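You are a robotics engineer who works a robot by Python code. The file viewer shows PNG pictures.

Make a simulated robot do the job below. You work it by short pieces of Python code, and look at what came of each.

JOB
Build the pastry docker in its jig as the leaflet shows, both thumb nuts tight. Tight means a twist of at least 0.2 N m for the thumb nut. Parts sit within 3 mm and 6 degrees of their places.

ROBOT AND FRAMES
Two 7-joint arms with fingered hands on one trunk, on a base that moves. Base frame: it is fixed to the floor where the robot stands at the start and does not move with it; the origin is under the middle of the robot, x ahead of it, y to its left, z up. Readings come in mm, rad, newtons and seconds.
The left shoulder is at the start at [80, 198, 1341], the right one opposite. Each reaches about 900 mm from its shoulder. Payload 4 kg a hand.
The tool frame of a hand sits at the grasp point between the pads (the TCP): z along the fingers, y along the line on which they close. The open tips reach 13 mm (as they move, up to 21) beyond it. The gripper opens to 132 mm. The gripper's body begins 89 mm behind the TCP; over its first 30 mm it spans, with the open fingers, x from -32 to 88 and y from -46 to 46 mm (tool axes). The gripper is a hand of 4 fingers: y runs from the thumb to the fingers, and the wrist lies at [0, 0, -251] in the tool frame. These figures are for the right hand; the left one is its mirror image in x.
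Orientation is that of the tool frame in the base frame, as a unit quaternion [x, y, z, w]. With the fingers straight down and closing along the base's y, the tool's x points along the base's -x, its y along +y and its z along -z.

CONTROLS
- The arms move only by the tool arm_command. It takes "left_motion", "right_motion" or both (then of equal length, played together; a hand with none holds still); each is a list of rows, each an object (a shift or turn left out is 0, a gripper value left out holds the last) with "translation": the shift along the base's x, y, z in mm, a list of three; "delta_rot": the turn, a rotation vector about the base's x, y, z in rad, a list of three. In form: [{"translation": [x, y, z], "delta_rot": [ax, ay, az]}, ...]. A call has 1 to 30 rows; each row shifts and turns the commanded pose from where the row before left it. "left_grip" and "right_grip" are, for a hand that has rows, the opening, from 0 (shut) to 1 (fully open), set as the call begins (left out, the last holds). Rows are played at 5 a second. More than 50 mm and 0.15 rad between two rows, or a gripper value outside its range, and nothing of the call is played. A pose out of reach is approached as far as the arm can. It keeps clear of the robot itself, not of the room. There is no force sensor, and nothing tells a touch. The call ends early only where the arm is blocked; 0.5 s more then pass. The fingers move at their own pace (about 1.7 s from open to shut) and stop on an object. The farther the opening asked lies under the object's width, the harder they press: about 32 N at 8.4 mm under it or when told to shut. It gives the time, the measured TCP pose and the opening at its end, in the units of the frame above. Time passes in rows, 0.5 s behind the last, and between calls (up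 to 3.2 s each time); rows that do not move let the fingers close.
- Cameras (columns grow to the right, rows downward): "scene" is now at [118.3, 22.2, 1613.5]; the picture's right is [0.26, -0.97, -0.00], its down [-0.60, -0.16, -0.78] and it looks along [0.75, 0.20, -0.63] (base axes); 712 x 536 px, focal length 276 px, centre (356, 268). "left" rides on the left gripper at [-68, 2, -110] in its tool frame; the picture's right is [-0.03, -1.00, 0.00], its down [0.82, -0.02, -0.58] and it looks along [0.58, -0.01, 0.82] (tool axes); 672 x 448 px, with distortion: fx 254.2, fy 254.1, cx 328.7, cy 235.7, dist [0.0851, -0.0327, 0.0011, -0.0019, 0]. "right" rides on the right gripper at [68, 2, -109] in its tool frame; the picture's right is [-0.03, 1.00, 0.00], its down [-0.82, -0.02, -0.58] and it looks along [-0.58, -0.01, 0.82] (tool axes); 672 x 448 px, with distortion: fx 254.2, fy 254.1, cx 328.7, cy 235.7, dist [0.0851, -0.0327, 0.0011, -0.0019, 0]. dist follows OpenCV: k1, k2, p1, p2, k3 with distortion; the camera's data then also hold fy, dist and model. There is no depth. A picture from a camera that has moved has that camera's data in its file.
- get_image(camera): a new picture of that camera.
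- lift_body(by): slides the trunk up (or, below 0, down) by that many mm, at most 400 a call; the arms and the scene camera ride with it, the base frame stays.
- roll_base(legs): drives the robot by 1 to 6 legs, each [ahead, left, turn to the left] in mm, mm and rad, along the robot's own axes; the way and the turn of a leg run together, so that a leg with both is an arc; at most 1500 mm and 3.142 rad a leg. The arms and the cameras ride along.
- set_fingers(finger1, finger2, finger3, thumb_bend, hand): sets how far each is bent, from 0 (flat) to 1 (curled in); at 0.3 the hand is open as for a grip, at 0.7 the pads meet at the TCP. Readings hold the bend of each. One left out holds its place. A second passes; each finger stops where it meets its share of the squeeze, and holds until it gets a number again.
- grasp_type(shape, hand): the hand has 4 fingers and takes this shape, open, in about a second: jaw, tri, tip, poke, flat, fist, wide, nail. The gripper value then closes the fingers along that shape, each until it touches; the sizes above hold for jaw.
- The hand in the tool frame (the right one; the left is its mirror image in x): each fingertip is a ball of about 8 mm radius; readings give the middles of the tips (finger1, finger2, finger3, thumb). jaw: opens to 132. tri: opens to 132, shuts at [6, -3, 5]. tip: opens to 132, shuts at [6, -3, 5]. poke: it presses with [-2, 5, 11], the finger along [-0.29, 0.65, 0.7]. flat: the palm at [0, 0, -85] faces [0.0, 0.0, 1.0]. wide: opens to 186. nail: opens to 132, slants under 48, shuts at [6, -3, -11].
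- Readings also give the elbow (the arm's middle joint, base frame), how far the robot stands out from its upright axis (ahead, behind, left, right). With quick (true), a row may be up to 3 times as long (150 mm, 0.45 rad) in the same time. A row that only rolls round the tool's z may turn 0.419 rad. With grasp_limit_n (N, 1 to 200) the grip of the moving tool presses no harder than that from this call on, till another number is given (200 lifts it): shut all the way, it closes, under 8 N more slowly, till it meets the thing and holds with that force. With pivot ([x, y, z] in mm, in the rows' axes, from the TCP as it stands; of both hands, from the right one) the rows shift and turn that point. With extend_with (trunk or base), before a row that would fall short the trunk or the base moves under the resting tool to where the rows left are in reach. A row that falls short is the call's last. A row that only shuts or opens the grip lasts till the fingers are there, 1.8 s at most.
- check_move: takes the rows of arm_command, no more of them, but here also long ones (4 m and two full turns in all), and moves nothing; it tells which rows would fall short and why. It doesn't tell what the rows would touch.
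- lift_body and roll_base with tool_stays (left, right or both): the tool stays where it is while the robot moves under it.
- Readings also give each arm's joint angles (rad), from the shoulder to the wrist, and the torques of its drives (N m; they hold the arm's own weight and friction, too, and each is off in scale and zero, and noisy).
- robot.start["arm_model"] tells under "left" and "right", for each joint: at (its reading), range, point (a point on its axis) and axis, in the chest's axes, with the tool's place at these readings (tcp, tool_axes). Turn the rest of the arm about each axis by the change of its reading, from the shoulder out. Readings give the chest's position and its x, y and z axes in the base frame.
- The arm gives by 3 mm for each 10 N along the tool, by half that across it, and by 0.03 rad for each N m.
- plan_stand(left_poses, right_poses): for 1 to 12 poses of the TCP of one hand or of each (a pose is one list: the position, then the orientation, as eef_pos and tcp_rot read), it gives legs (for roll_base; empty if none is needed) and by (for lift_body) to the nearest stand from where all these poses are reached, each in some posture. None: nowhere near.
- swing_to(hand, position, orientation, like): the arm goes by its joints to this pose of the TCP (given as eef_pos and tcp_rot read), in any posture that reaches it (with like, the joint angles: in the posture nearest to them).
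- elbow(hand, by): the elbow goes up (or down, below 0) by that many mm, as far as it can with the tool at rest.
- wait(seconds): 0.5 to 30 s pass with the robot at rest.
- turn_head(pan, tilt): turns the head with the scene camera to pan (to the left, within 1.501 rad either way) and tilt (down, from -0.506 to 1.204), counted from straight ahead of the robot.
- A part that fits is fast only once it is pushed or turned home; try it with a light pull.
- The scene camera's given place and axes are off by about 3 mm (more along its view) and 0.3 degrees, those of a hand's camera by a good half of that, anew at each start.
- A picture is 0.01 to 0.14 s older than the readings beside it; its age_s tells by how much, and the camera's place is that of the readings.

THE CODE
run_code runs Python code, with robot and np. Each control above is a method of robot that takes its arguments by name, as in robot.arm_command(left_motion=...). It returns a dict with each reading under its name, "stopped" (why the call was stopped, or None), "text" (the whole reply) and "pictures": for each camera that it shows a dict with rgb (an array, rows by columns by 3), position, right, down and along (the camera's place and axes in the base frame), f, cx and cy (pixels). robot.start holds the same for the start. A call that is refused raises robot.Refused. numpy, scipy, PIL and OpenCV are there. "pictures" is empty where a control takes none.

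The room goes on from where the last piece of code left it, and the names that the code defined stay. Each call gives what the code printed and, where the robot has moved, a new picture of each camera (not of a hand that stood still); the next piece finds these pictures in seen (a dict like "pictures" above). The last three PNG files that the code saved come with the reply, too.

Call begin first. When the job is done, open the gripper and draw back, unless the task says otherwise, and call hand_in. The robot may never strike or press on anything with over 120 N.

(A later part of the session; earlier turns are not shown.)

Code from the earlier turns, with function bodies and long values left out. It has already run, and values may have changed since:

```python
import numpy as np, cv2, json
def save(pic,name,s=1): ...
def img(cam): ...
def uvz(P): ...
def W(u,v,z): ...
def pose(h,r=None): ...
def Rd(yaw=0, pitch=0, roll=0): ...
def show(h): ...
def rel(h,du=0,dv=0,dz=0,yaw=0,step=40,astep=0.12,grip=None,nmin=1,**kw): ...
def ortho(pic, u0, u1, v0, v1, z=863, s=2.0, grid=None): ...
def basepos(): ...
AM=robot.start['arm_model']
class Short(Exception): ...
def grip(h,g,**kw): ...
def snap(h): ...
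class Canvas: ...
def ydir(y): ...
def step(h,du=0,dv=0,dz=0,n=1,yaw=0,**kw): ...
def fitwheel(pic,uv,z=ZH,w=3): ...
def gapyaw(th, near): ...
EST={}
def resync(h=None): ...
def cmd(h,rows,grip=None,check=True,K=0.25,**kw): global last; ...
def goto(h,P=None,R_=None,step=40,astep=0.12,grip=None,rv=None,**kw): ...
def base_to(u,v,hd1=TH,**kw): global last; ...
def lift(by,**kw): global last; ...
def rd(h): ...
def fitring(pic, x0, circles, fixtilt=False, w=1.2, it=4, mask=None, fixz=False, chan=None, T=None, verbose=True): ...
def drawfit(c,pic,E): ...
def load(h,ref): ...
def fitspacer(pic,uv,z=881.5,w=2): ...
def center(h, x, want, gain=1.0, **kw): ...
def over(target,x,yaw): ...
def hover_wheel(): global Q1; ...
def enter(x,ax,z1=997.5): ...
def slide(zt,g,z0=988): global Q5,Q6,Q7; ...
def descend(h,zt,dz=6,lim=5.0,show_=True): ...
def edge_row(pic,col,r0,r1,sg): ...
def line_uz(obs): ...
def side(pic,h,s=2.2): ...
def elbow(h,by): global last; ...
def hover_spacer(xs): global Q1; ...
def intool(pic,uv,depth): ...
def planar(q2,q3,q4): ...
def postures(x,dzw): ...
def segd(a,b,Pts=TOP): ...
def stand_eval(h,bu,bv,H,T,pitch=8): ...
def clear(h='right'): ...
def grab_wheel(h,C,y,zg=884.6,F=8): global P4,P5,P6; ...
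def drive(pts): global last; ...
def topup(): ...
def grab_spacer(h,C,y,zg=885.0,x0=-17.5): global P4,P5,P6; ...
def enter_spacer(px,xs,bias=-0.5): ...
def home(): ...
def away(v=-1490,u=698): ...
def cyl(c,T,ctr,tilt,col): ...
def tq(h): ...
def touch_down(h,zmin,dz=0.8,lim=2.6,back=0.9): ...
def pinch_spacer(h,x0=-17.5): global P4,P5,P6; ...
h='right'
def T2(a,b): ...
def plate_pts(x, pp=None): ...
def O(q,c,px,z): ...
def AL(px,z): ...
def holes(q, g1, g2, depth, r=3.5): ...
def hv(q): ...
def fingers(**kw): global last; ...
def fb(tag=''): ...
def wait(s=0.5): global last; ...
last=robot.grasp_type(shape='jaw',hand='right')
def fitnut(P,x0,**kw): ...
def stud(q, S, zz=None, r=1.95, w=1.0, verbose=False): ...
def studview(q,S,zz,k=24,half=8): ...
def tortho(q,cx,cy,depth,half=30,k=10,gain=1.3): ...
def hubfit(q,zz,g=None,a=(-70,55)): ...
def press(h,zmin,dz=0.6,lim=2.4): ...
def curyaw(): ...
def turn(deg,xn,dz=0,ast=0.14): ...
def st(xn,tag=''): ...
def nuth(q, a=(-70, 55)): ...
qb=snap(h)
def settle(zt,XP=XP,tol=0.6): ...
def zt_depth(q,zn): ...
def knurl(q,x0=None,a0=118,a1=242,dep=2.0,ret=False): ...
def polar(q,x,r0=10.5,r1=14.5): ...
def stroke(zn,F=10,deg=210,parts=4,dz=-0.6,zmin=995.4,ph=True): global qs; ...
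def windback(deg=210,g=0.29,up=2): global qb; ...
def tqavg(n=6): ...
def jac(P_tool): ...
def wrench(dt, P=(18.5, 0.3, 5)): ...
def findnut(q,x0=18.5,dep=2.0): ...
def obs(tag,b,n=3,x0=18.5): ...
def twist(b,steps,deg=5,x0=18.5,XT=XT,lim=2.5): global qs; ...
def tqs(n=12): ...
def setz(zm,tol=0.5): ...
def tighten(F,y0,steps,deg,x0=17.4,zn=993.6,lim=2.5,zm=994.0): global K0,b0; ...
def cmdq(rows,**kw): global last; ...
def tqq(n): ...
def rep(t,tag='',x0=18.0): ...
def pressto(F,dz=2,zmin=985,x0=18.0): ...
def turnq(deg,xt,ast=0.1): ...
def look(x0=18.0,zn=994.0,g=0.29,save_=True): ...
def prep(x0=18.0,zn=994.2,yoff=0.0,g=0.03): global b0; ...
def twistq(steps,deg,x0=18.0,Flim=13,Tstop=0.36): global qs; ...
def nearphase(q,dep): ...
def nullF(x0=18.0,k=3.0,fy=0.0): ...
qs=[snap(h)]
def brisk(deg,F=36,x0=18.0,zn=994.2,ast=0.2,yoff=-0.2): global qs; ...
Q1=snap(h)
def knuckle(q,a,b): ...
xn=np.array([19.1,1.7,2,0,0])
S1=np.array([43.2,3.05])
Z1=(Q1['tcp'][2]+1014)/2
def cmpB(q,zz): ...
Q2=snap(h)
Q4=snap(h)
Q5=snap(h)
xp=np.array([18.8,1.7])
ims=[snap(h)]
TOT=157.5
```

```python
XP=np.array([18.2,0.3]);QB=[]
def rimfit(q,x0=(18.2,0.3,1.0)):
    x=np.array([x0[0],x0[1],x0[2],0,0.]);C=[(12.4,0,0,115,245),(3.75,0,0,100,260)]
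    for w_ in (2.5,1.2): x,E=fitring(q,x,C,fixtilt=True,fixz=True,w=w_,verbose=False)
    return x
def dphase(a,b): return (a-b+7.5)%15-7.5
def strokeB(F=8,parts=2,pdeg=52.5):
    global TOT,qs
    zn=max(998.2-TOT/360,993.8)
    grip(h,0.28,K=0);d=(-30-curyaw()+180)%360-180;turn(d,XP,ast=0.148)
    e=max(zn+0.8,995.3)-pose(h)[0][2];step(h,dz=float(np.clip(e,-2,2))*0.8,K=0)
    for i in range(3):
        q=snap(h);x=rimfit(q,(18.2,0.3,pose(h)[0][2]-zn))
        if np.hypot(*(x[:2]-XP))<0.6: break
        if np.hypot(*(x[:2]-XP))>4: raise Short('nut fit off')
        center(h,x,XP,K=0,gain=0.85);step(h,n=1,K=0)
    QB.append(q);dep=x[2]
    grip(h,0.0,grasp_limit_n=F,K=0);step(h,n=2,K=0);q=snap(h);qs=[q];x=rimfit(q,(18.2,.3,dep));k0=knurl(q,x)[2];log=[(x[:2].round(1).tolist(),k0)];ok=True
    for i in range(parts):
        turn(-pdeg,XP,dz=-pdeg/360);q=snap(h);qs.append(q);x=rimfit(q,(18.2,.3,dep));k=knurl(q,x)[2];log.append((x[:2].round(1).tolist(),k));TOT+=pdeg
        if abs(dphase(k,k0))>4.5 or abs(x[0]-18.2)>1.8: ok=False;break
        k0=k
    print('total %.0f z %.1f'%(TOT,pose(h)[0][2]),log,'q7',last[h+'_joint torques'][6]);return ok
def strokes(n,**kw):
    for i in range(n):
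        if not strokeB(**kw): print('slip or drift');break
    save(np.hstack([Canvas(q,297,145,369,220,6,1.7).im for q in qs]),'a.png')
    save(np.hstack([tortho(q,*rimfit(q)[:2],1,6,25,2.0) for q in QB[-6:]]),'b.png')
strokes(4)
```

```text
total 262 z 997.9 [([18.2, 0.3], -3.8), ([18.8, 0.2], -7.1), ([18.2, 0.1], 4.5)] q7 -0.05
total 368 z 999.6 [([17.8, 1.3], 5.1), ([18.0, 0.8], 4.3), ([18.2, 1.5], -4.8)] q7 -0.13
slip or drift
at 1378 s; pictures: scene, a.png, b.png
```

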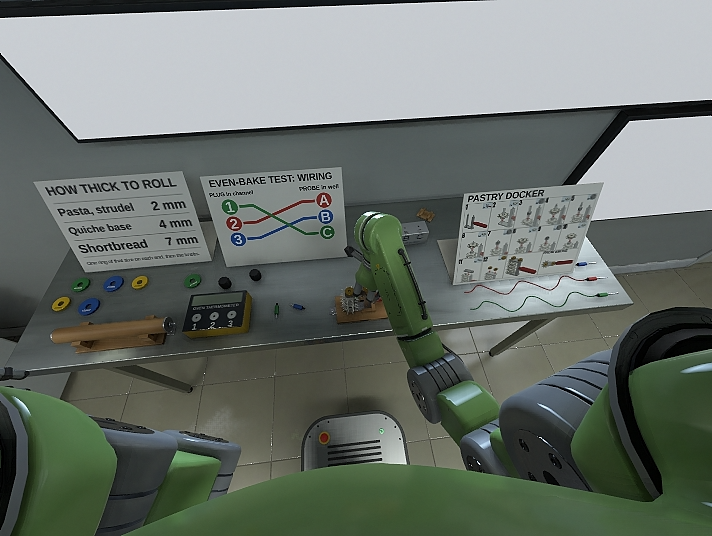

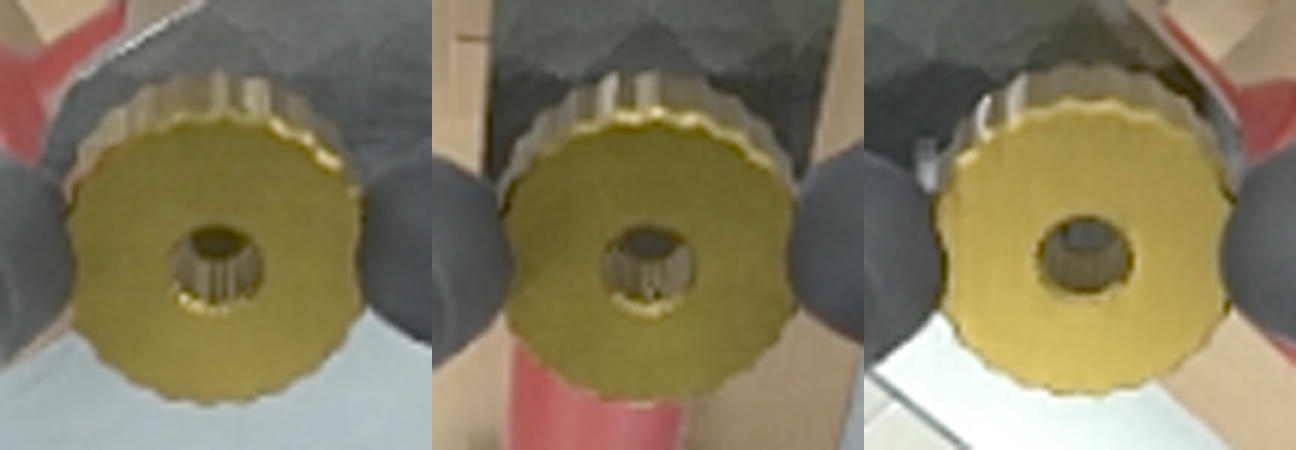

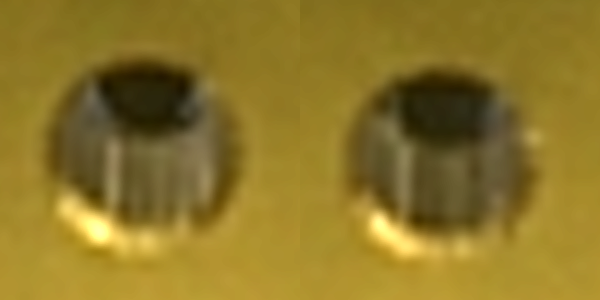

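```python
def strokeB(F=11,parts=2,pdeg=52.5,phlim=9):
    global TOT,qs
    zn=max(998.2-TOT/360,993.8)
    grip(h,0.28,K=0);d=(-30-curyaw()+180)%360-180;turn(d,XP,ast=0.148)
    e=max(zn+0.8,995.3)-pose(h)[0][2];step(h,dz=float(np.clip(e,-2,2))*0.8,K=0)
    for i in range(3):
        q=snap(h);x=rimfit(q,(18.2,0.3,pose(h)[0][2]-zn))
        if np.hypot(*(x[:2]-XP))<0.6: break
        if np.hypot(*(x[:2]-XP))>4: raise Short('nut fit off')
        center(h,x,XP,K=0,gain=0.85);step(h,n=1,K=0)
    QB.append(q);dep=x[2]
    grip(h,0.0,grasp_limit_n=F,K=0);step(h,n=4,K=0);q=snap(h);qs=[q];x=rimfit(q,(18.2,.3,dep));k0=knurl(q,x)[2];log=[(x[:2].round(1).tolist(),k0)];ok=True
    for i in range(parts):
        turn(-pdeg,XP,dz=-pdeg/360);q=snap(h);qs.append(q);x=rimfit(q,(18.2,.3,dep));k=knurl(q,x)[2];log.append((x[:2].round(1).tolist(),k));TOT+=pdeg
        if abs(dphase(k,k0))>phlim or abs(x[0]-18.2)>1.8: ok=False;break
        k0=k
    print('total %.0f z %.1f'%(TOT,pose(h)[0][2]),log,'q7',last[h+'_joint torques'][6],np.array(last[h+'_fingertips'])[[0,3],1]);return ok
strokes(4)
```

```text
total 472 z 996.9 [([18.2, -0.1], -5.6), ([18.7, -0.3], 7.2), ([17.7, -0.5], 5.5)] q7 -0.12 [ 16.8 -18.8]
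total 578 z 995.5 [([18.6, 1.2], 5.8), ([18.2, 0.5], -6.4), ([17.6, 0.3], -6.5)] q7 -0.08 [ 18.2 -16.7]
  off the aim by [ 2.8 -0.7  4.1] [-0.003  0.001 -0.004]
total 682 z 997.6 [([17.7, -0.5], -5.6), ([16.6, -1.7], 5.5), ([15.8, -1.2], 2.6)] q7 -0.12 [ 17.2 -18.7]
slip or drift
at 1416 s; pictures: scene, right, a.png, b.png
```

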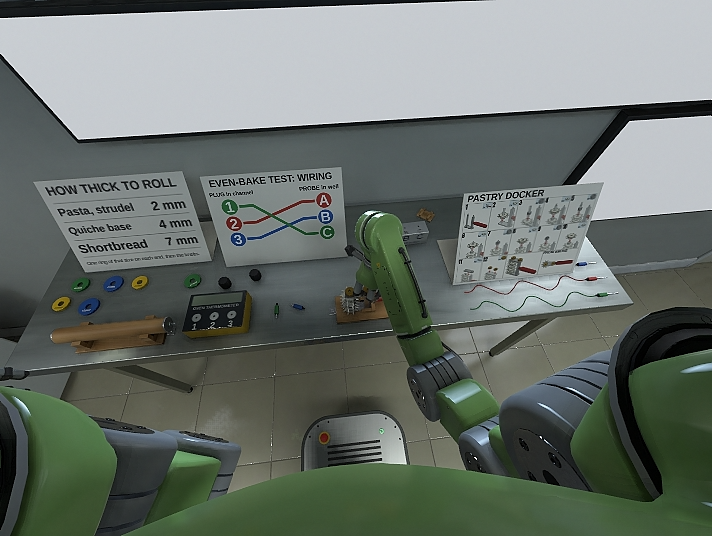

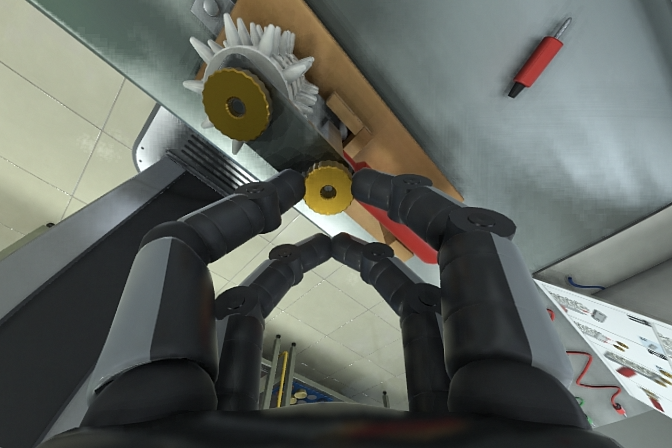

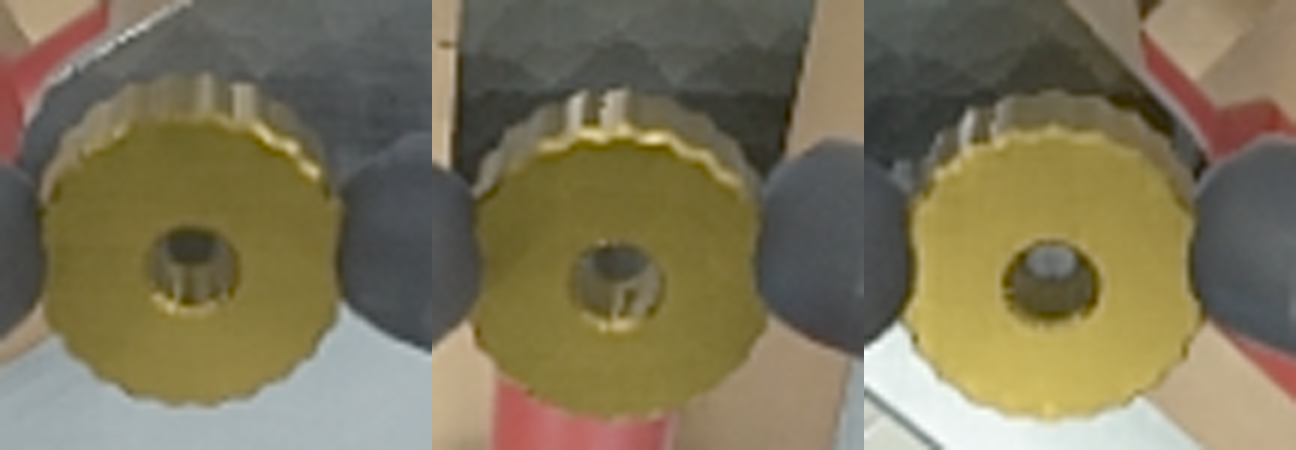

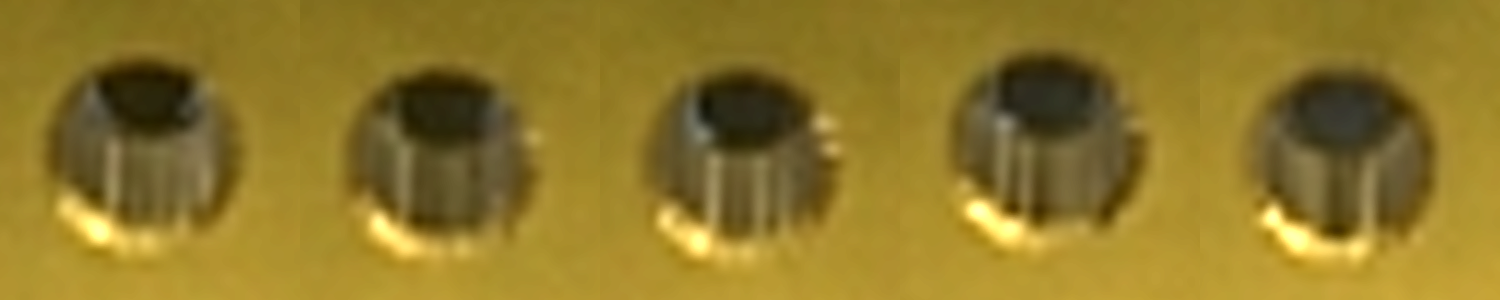

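```python
def strokeB(F=11,parts=2,pdeg=52.5,phlim=9):
    global TOT,qs
    zn=max(998.2-TOT/360,993.8)
    grip(h,0.28,K=0);d=(-30-curyaw()+180)%360-180;turn(d,XP,ast=0.148);step(h,n=2,K=0)
    e=max(zn+0.8,995.3)-pose(h)[0][2];step(h,dz=float(np.clip(e,-2,2))*0.6,K=0)
    for i in range(4):
        q=snap(h);x=rimfit(q,(18.2,0.3,pose(h)[0][2]-zn))
        if np.hypot(*(x[:2]-XP))<0.6: break
        if np.hypot(*(x[:2]-XP))>4: raise Short('nut fit off')
        center(h,x,XP,K=0,gain=0.85);step(h,n=1,K=0)
    QB.append(q);dep=x[2]
    grip(h,0.0,grasp_limit_n=F,K=0);step(h,n=4,K=0);q=snap(h);qs=[q];x=rimfit(q,(18.2,.3,dep));k0=knurl(q,x)[2];log=[(x[:2].round(1).tolist(),k0)];ok=True
    for i in range(parts):
        turn(-pdeg,XP,dz=-pdeg/360);q=snap(h);qs.append(q);x=rimfit(q,(18.2,.3,dep));k=knurl(q,x)[2];log.append((x[:2].round(1).tolist(),k));TOT+=pdeg
        if abs(dphase(k,k0))>phlim or abs(x[0]-18.2)>3: ok=False;break
        if abs(x[0]-18.2)>1 and i<parts-1: center(h,(x[0],0),(18.2,0),K=0,gain=0.7)
        k0=k
    print('total %.0f z %.1f aim %.1f'%(TOT,pose(h)[0][2],EST[h][0][2]),log,'q7',last[h+'_joint torques'][6],'trunk',last['trunk travel left (down, up)'][1]);return ok
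strokes(5)
```

```text
total 788 z 997.6 aim 994.6 [([17.8, -0.5], 0.5), ([17.7, -0.4], -3.6), ([17.0, -0.6], -6.6)] q7 -0.07 trunk -3.0
total 892 z 996.9 aim 994.3 [([18.7, -0.4], -5.3), ([18.4, -0.2], 6.8), ([17.4, -0.5], 4.3)] q7 -0.21 trunk -3.0
total 998 z 996.2 aim 993.8 [([17.2, 0.5], 0.9), ([17.9, 0.4], -5.8), ([17.2, 0.2], -7.5)] q7 -0.13 trunk -3.0
  off the aim by [2.2 0.7 4.3] [-0.001  0.001  0.004]
  off the aim by [ 3.  -2.1  4.6] [-0.003  0.006  0.004]
  off the aim by [ 3.1 -1.8  4.1] [-0.005  0.006  0.002]
  off the aim by [ 0.2 -2.5  3.7] [-0.002  0.005  0.001]
total 1102 z 996.1 aim 992.5 [([18.3, 0.1], -6.8), ([17.9, -0.1], -4.0), ([17.2, -0.2], -5.8)] q7 -0.19 trunk -3.0
  off the aim by [ 2.1 -0.4  4.1] [-0.001  0.001  0.007]
  off the aim by [ 1.2 -1.1  4.3] [-0.005 -0.     0.006]
  off the aim by [ 1.3 -1.   3.9] [-0.005  0.002  0.002]
  off the aim by [ 1.2 -1.7  4.1] [ 0.    -0.004  0.004]
total 1208 z 996.0 aim 991.9 [([18.7, 0.5], -5.8), ([18.2, 0.2], 6.0), ([17.8, 0.2], 2.1)] q7 -0.09 trunk -3.0
at 1480 s; pictures: scene, a.png, b.png
```

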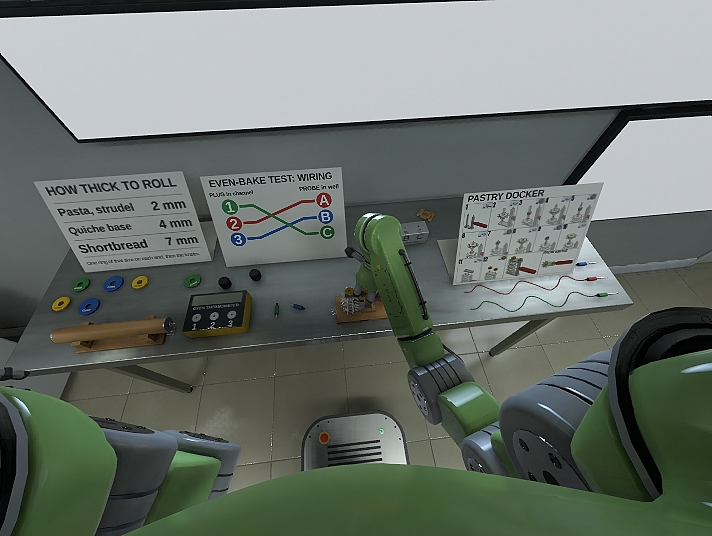

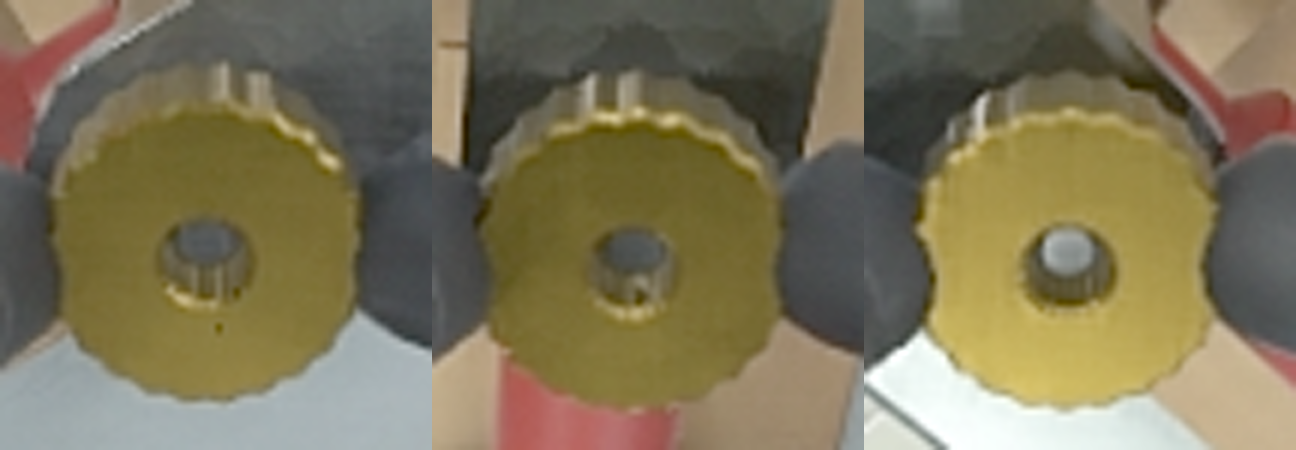

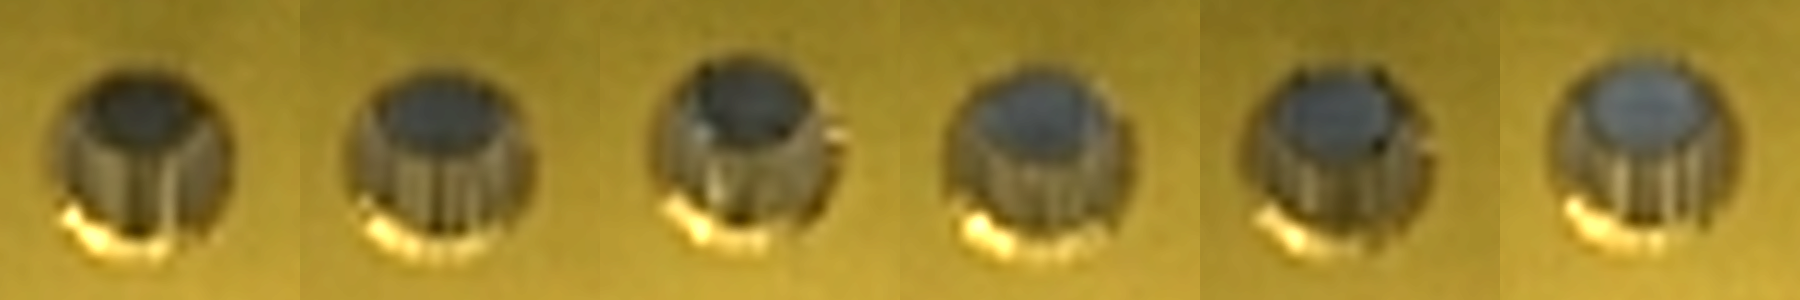

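```python
grip(h,0.28,K=0);st(XP)
for i in range(4):
    step(h,dz=1.5,K=0);t=tqq(2);print('aim %.1f meas %.1f sum %.1f'%(EST[h][0][2],pose(h)[0][2],t[1:4].sum()))
q=snap(h);print(rimfit(q).round(1))
```

```text
off the aim by [ 1.1 -1.6  4.6] [-0.001 -0.005  0.007]
 yaw -135 axis [ 634.8 -282.2  996.5] aimz 991.9 sum 26.7 tq [-1.47, 7.24, 8.53, 10.97, -0.17, -0.1, -0.08] tips [[17.8, 26.0, 5.4], [18.6, -26.7, 4.5]]
aim 993.4 meas 994.9 sum 26.4
  off the aim by [-0.2 -1.2  4.5] [-0.001 -0.005  0.007]
aim 994.9 meas 999.2 sum 26.5
  off the aim by [ 1.3 -2.   4.4] [-0.001 -0.005  0.007]
aim 996.4 meas 1000.6 sum 26.1
  off the aim by [ 2.5 -2.1  4.5] [-0.001 -0.005  0.009]
aim 997.9 meas 1002.9 sum 26.0
[20.3 -0.7  1.   0.  -0. ]
at 1486 s; pictures: scene, right
```

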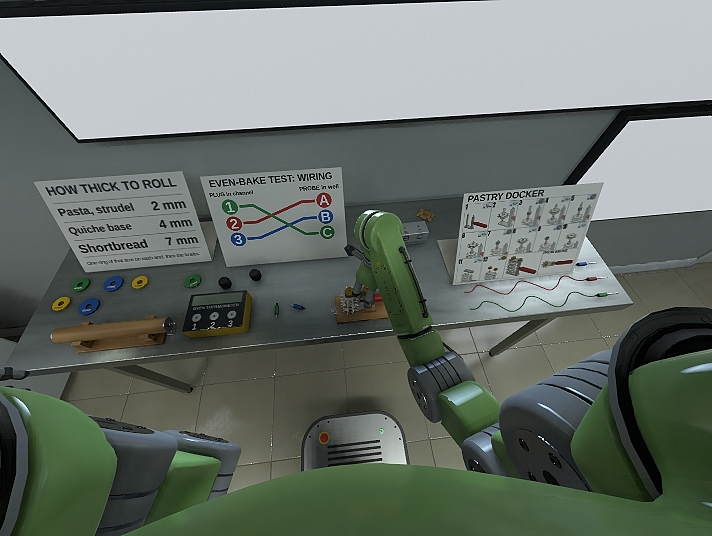

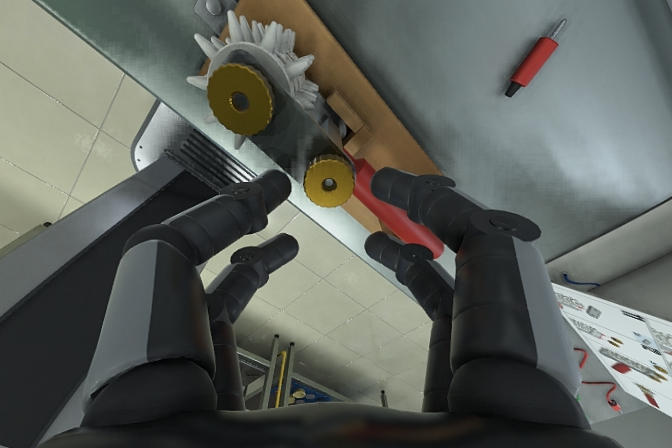

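```python
resync(h);step(h,dz=996-EST[h][0][2],n=2,K=0)
_sB=strokeB
def strokeB(**kw):
    p_,R_=pose(h);EST[h]=[0.5*(EST[h][0]+p_),EST[h][1]]
    return _sB(**kw)
strokes(3)
```

```text
off the aim by [-3.2 -3.1  0.7] [-0.005  0.    -0.004]
total 1312 z 996.8 aim 995.3 [([19.1, 1.0], -0.5), ([20.0, -0.0], -2.2), ([18.7, 1.4], -7.1)] q7 -0.03 trunk -3.0
total 1418 z 993.9 aim 996.0 [([17.5, -1.4], 2.7), ([17.8, -1.5], 3.3), ([18.1, -1.5], -5.7)] q7 -0.15 trunk -3.0
total 1470 z 993.9 aim 994.1 [([17.7, 0.4], -3.9), ([14.6, 1.2], -5.9)] q7 -0.06 trunk -3.0
slip or drift
at 1527 s; pictures: scene, right, a.png, b.png
```

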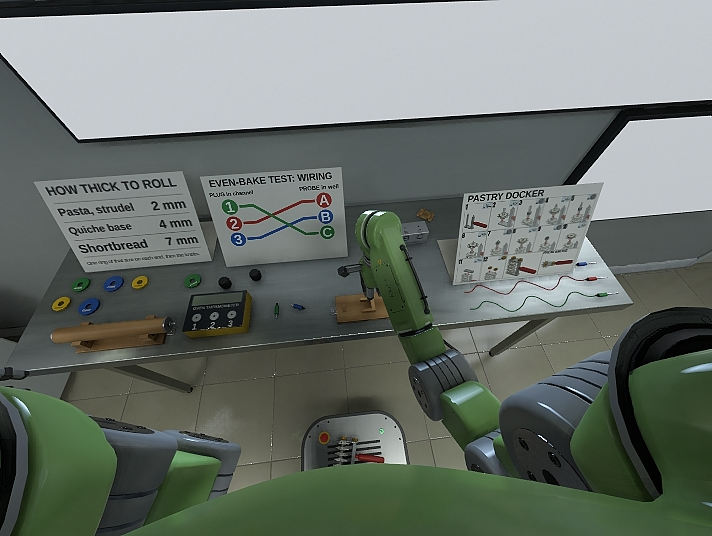

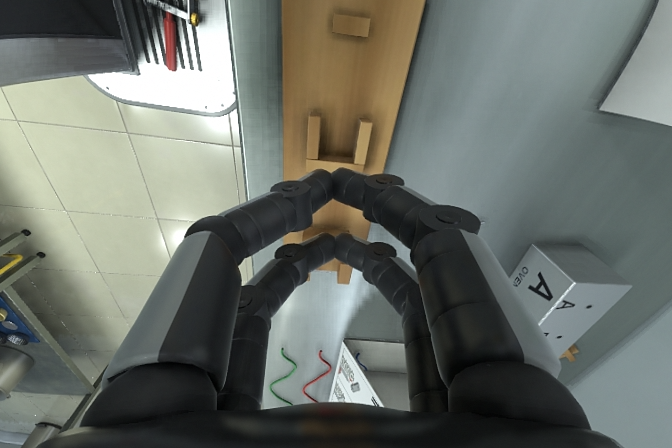

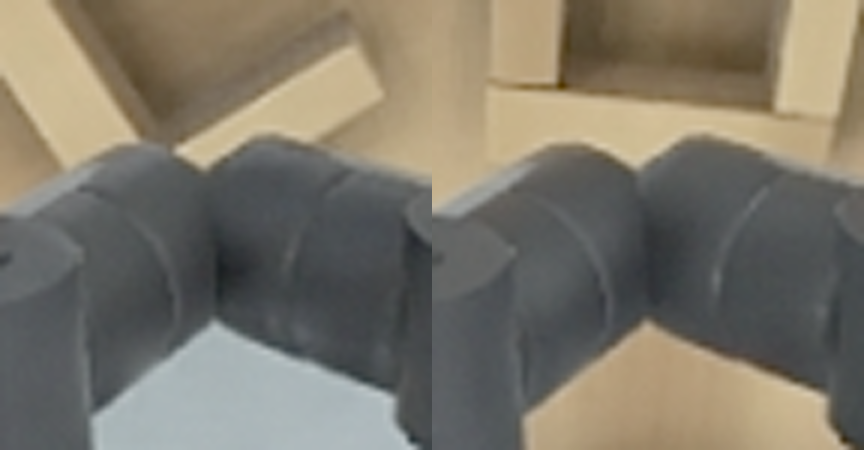

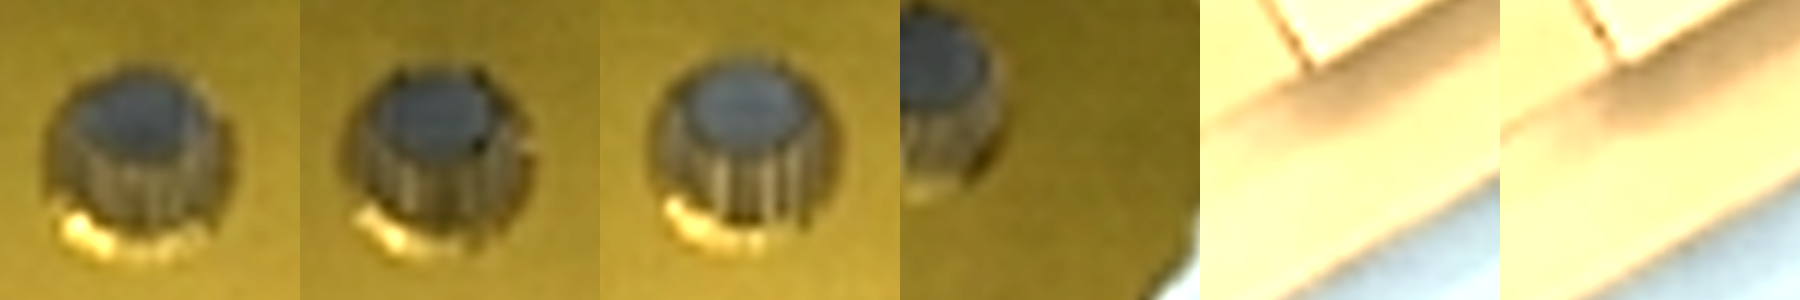

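```python
rel(h,dz=40,step=20);grip(h,0.8)
last=robot.turn_head(pan=0.0,tilt=1.2)
S=img('scene');save(S['rgb'],'a.png');Canvas(S,280,340,440,480,7,1.3).save('b.png')
Canvas(QB[-3],270,120,400,240,7,1.5).save('c.png');print(basepos(),last['stands out'])
```

```text
(np.float64(171.95691110369572), np.float64(-199.39566375344197), 0.581) [540.0, 275.0, 719.0, 279.0]
at 1531 s; pictures: scene, right, a.png, b.png, c.png
```

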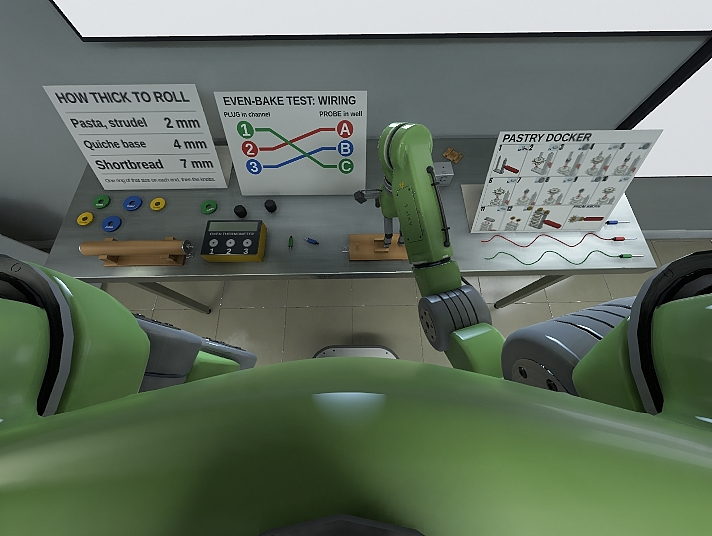

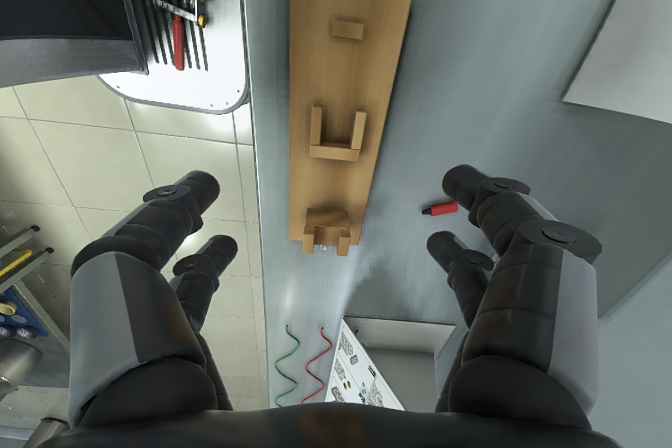

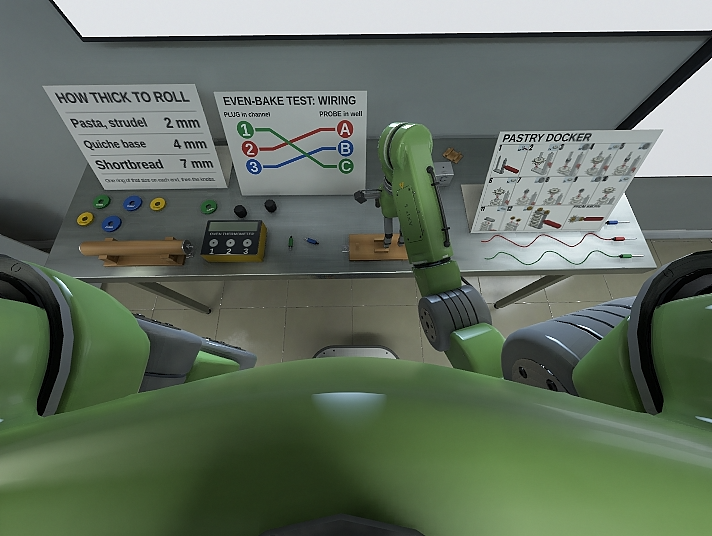

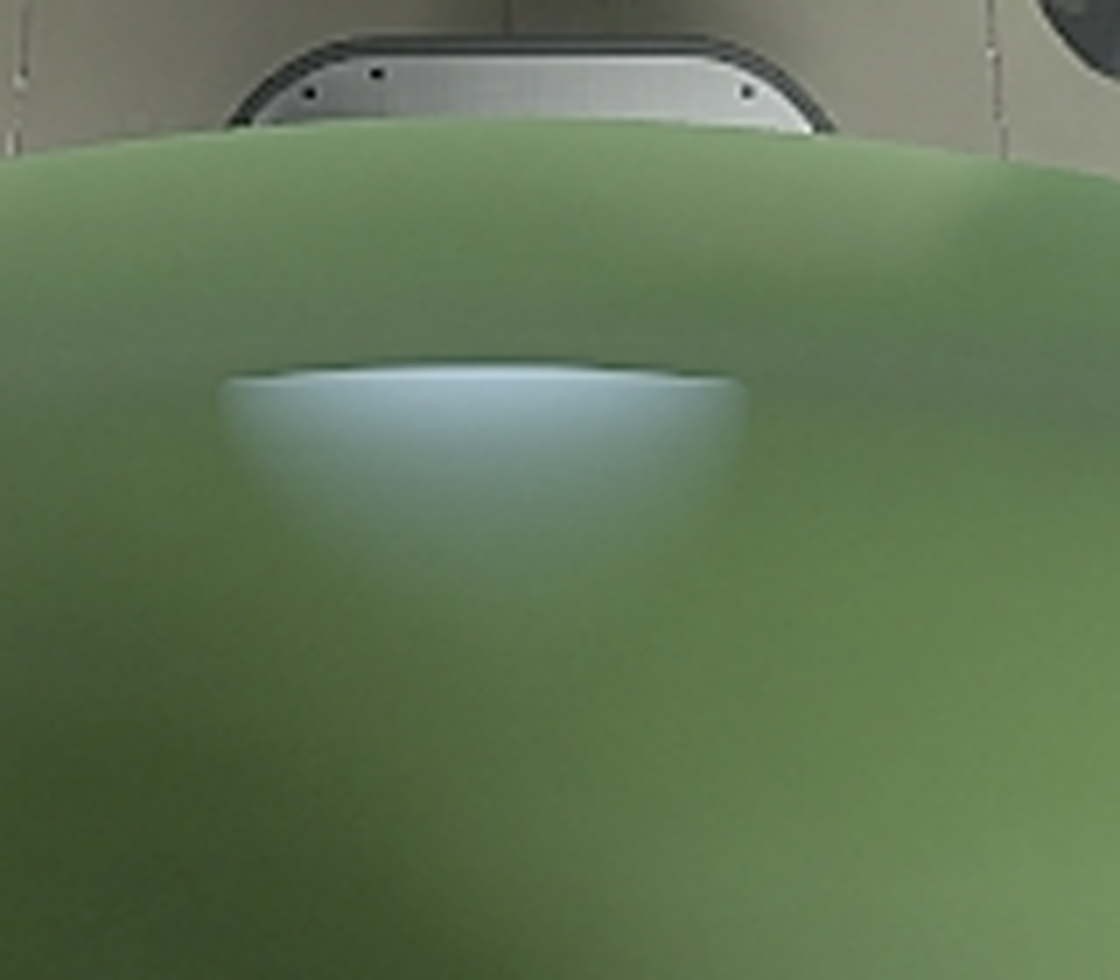

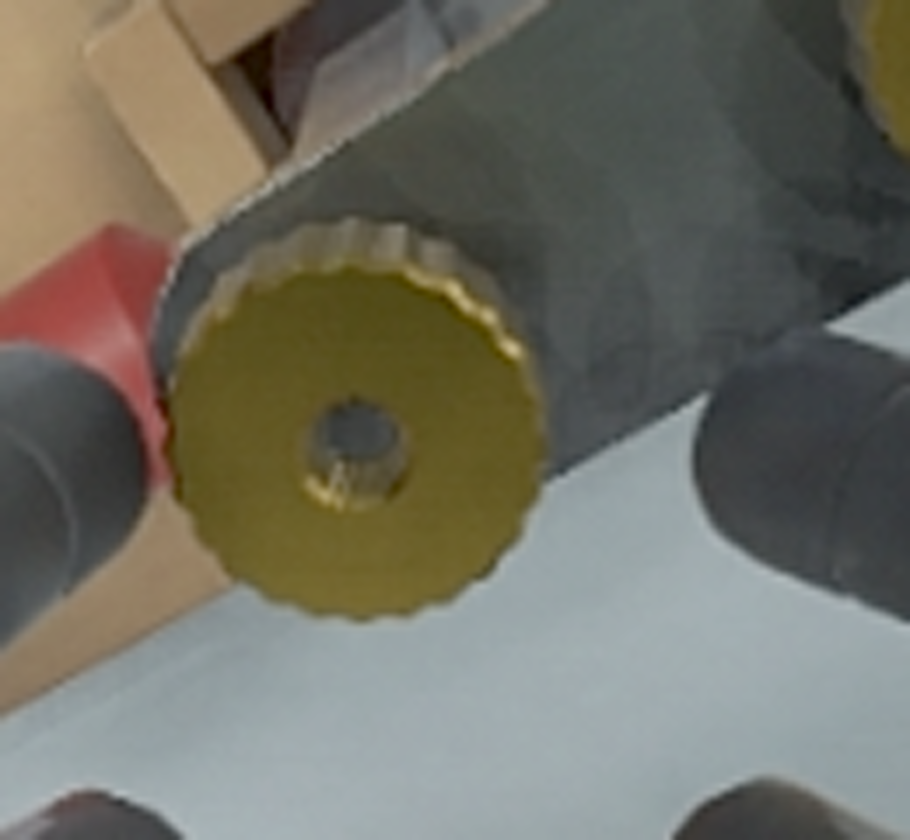

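```python
last=robot.turn_head(pan=0.0,tilt=0.95);resync(h)
goto(h,(590,-150,1000),Rd(-90),step=25);D1=snap(h)
goto(h,(520,-60,960),Rd(-90),step=25);D2=snap(h);show(h)
save(np.hstack([ortho(q,60,520,-420,20,250,1.8,50) for q in (D1,D2)]),'a.png')
```

```text
right uvz [522.1 -58.3 959.5] yaw -90.0 zax [-0.002 -0.001 -1.   ] grip 104.9 q [-0.906, 0.154, 0.325, 1.464, 2.136, 2.527, 3.028] chest [ 174. -197. 1433.]
at 1535 s; pictures: scene, right, a.png
```

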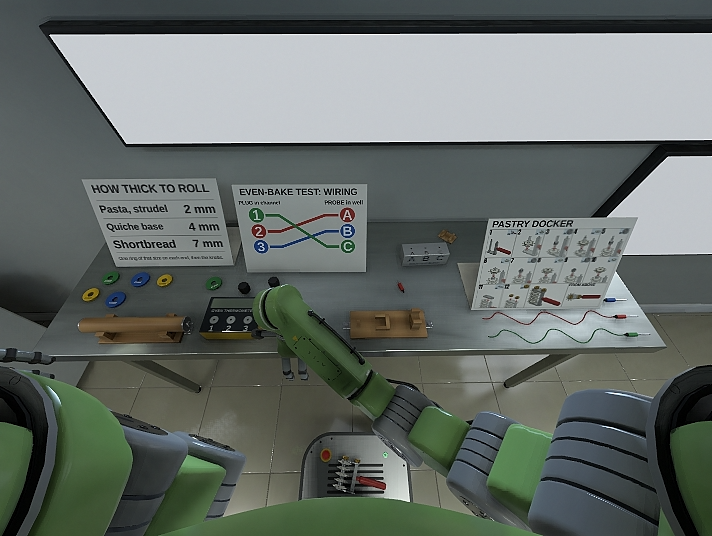

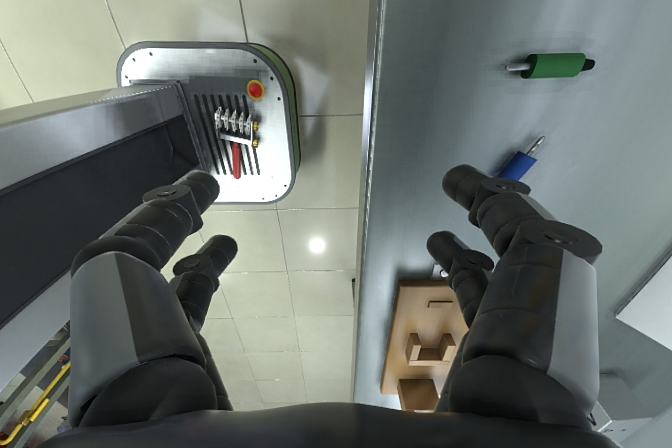

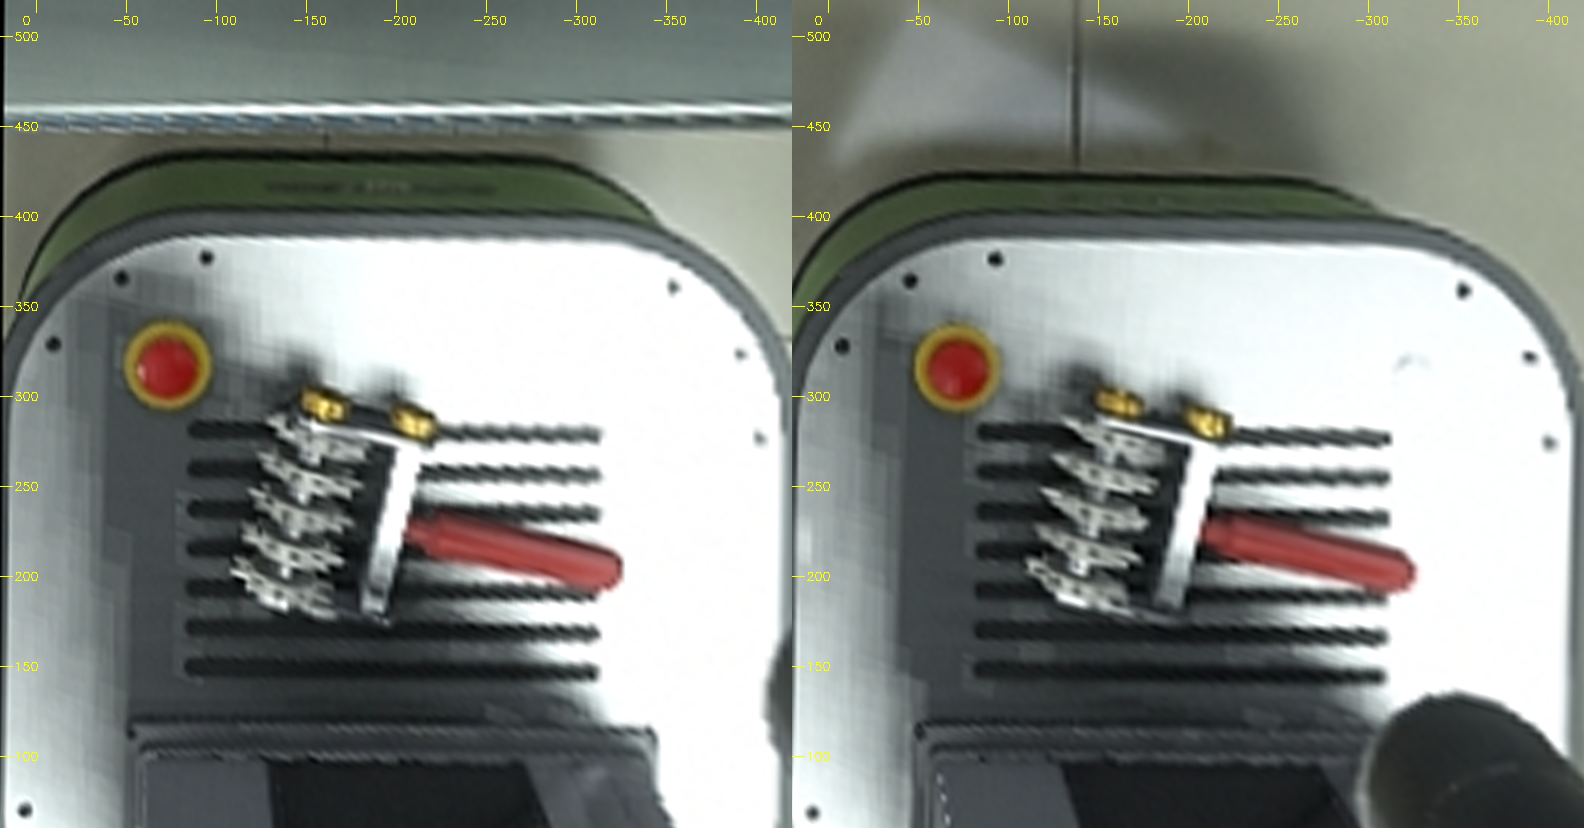

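```python
def P7(P,R): return [float(a) for a in list(W(*P))+list(R.as_quat())]
for name,Pp,R in (('down z270',(218,-240,270),Rd(79)),('down z320',(218,-240,320),Rd(79)),('tilt20',(218,-240,272),Rd(79,-20)),('tilt20 z330',(240,-240,330),Rd(79,-20)),('tilt35',(218,-240,272),Rd(79,-35)),('flip',(218,-240,272),Rd(-101,-20))):
    r=robot.plan_stand(right_poses=[P7(Pp,R)]);print(name,r['text'][:400].replace('\n',' | '))
for name,Pp,R in (('down z270',(218,-240,270),Rd(-101)),('tilt20',(218,-240,272),Rd(-101,-20))):
    r=robot.plan_stand(left_poses=[P7(Pp,R)]);print('left',name,r['text'][:400].replace('\n',' | '))
print(AM['right']['range'])
```

```text
down z270 legs: [] | by: -500.0
down z320 legs: [] | by: -400.0
tilt20 legs: [[-225.0, 225.0, 0.0]] | by: -500.0
tilt20 z330 legs: [] | by: -400.0
tilt35 legs: [[-225.0, 225.0, 0.0]] | by: -600.0
flip legs: [[-225.0, 225.0, 0.0]] | by: -500.0
left down z270 legs: [] | by: -500.0
left tilt20 legs: [[-225.0, -300.0, 0.0]] | by: -500.0
[[-1.8675, 1.8675], [-1.15192, 2.16421], [-0.45379, 1.65806], [0.03491, 2.56563], [-2.86234, 2.86234], [-2.86234, 2.86234], [-3.00197, 3.00197]]
at 1535 s; pictures: scene
```

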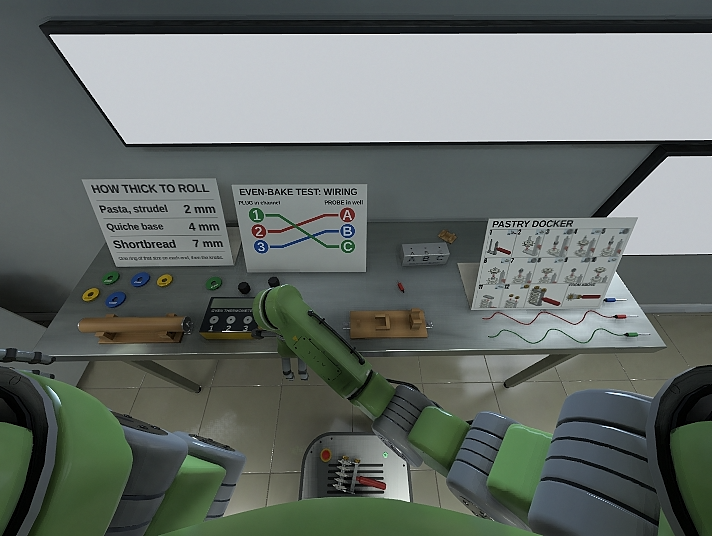

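```python
last=robot.turn_head(pan=-1.5,tilt=0.7);SR=img('scene')
last=robot.turn_head(pan=1.5,tilt=0.7);SL=img('scene')
last=robot.turn_head(pan=0.0,tilt=0.95)
save(np.hstack([SL['rgb'],SR['rgb']]),'a.png')
save(np.hstack([ortho(q,-1500,700,-1500,1200,0,0.22,300) for q in (qb,SL,SR)]),'b.png')
```

```text
at 1542 s; pictures: scene, a.png, b.png
```

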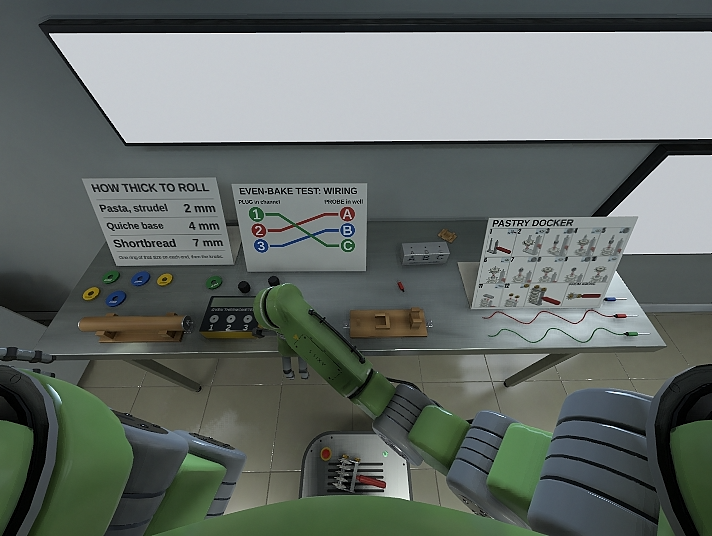

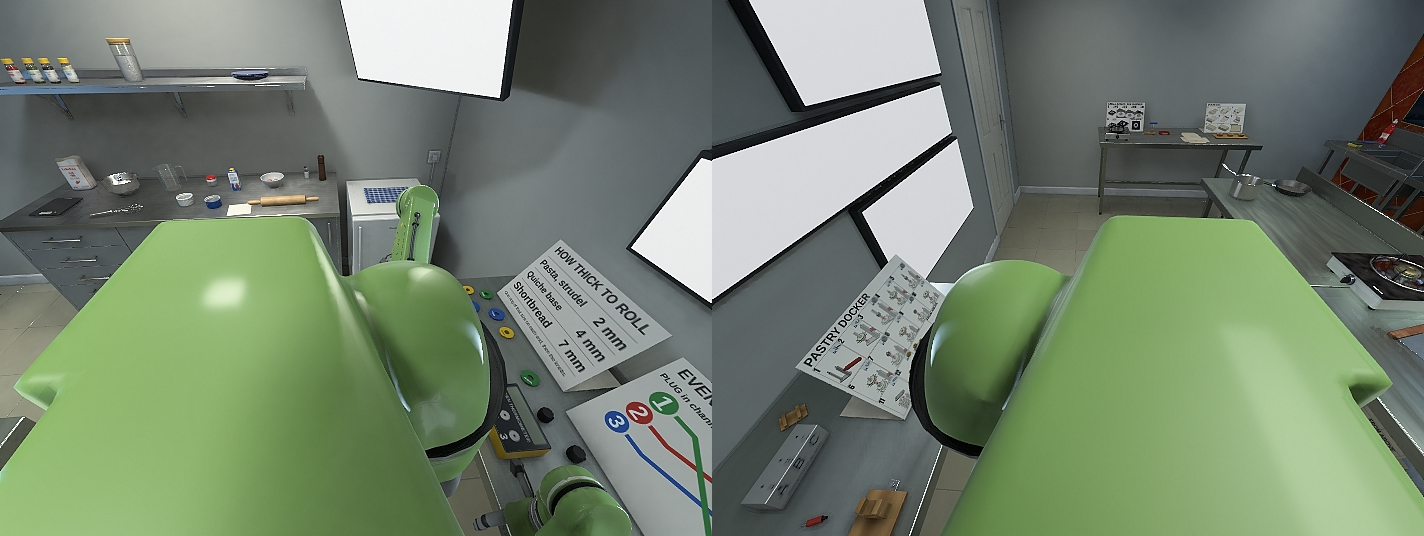

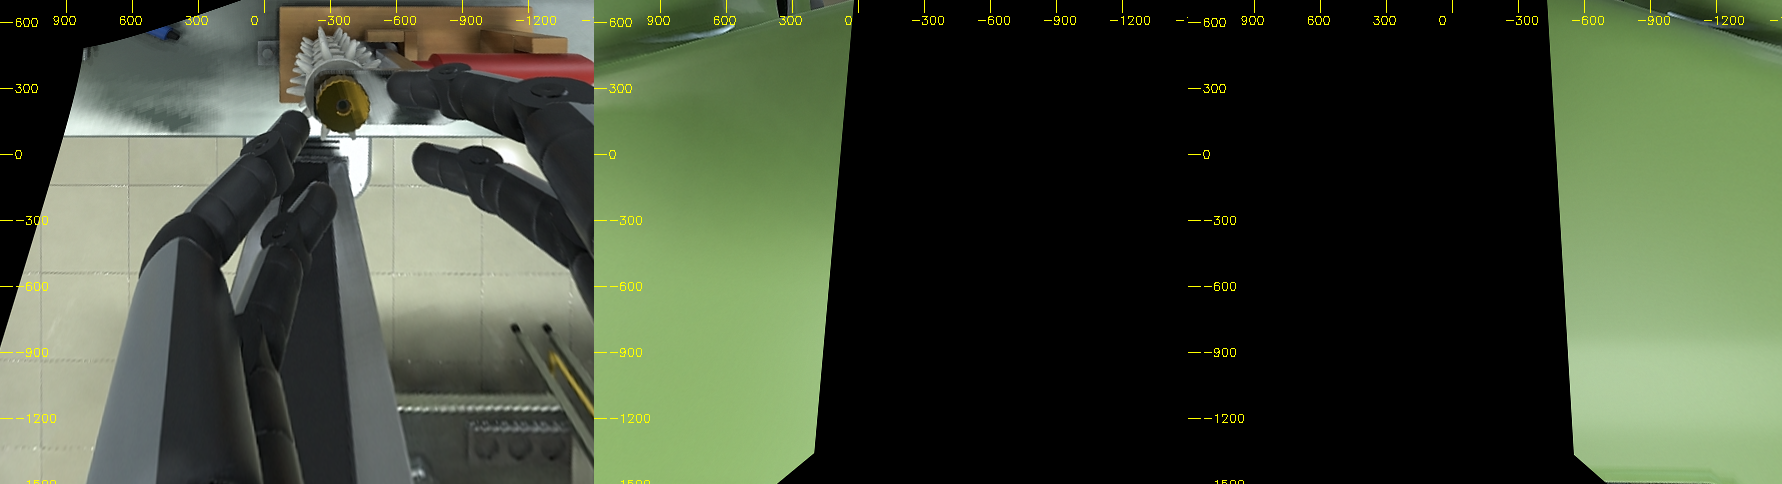

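```python
D2=snap(h)
drive([(130,-199,0)]);D3=snap(h)
d1=np.abs(D2['rgb'][100:190,200:275].astype(float)-D3['rgb'][100:190,200:275]).mean();print(d1)
save(np.hstack([Canvas(q,190,70,290,200,6,1.0).im for q in (D2,D3)]),'a.png')
```

```text
base 130 -200 H -0.6 t 1544
13.15595061728395
at 1544 s; pictures: scene, right, left, a.png
```

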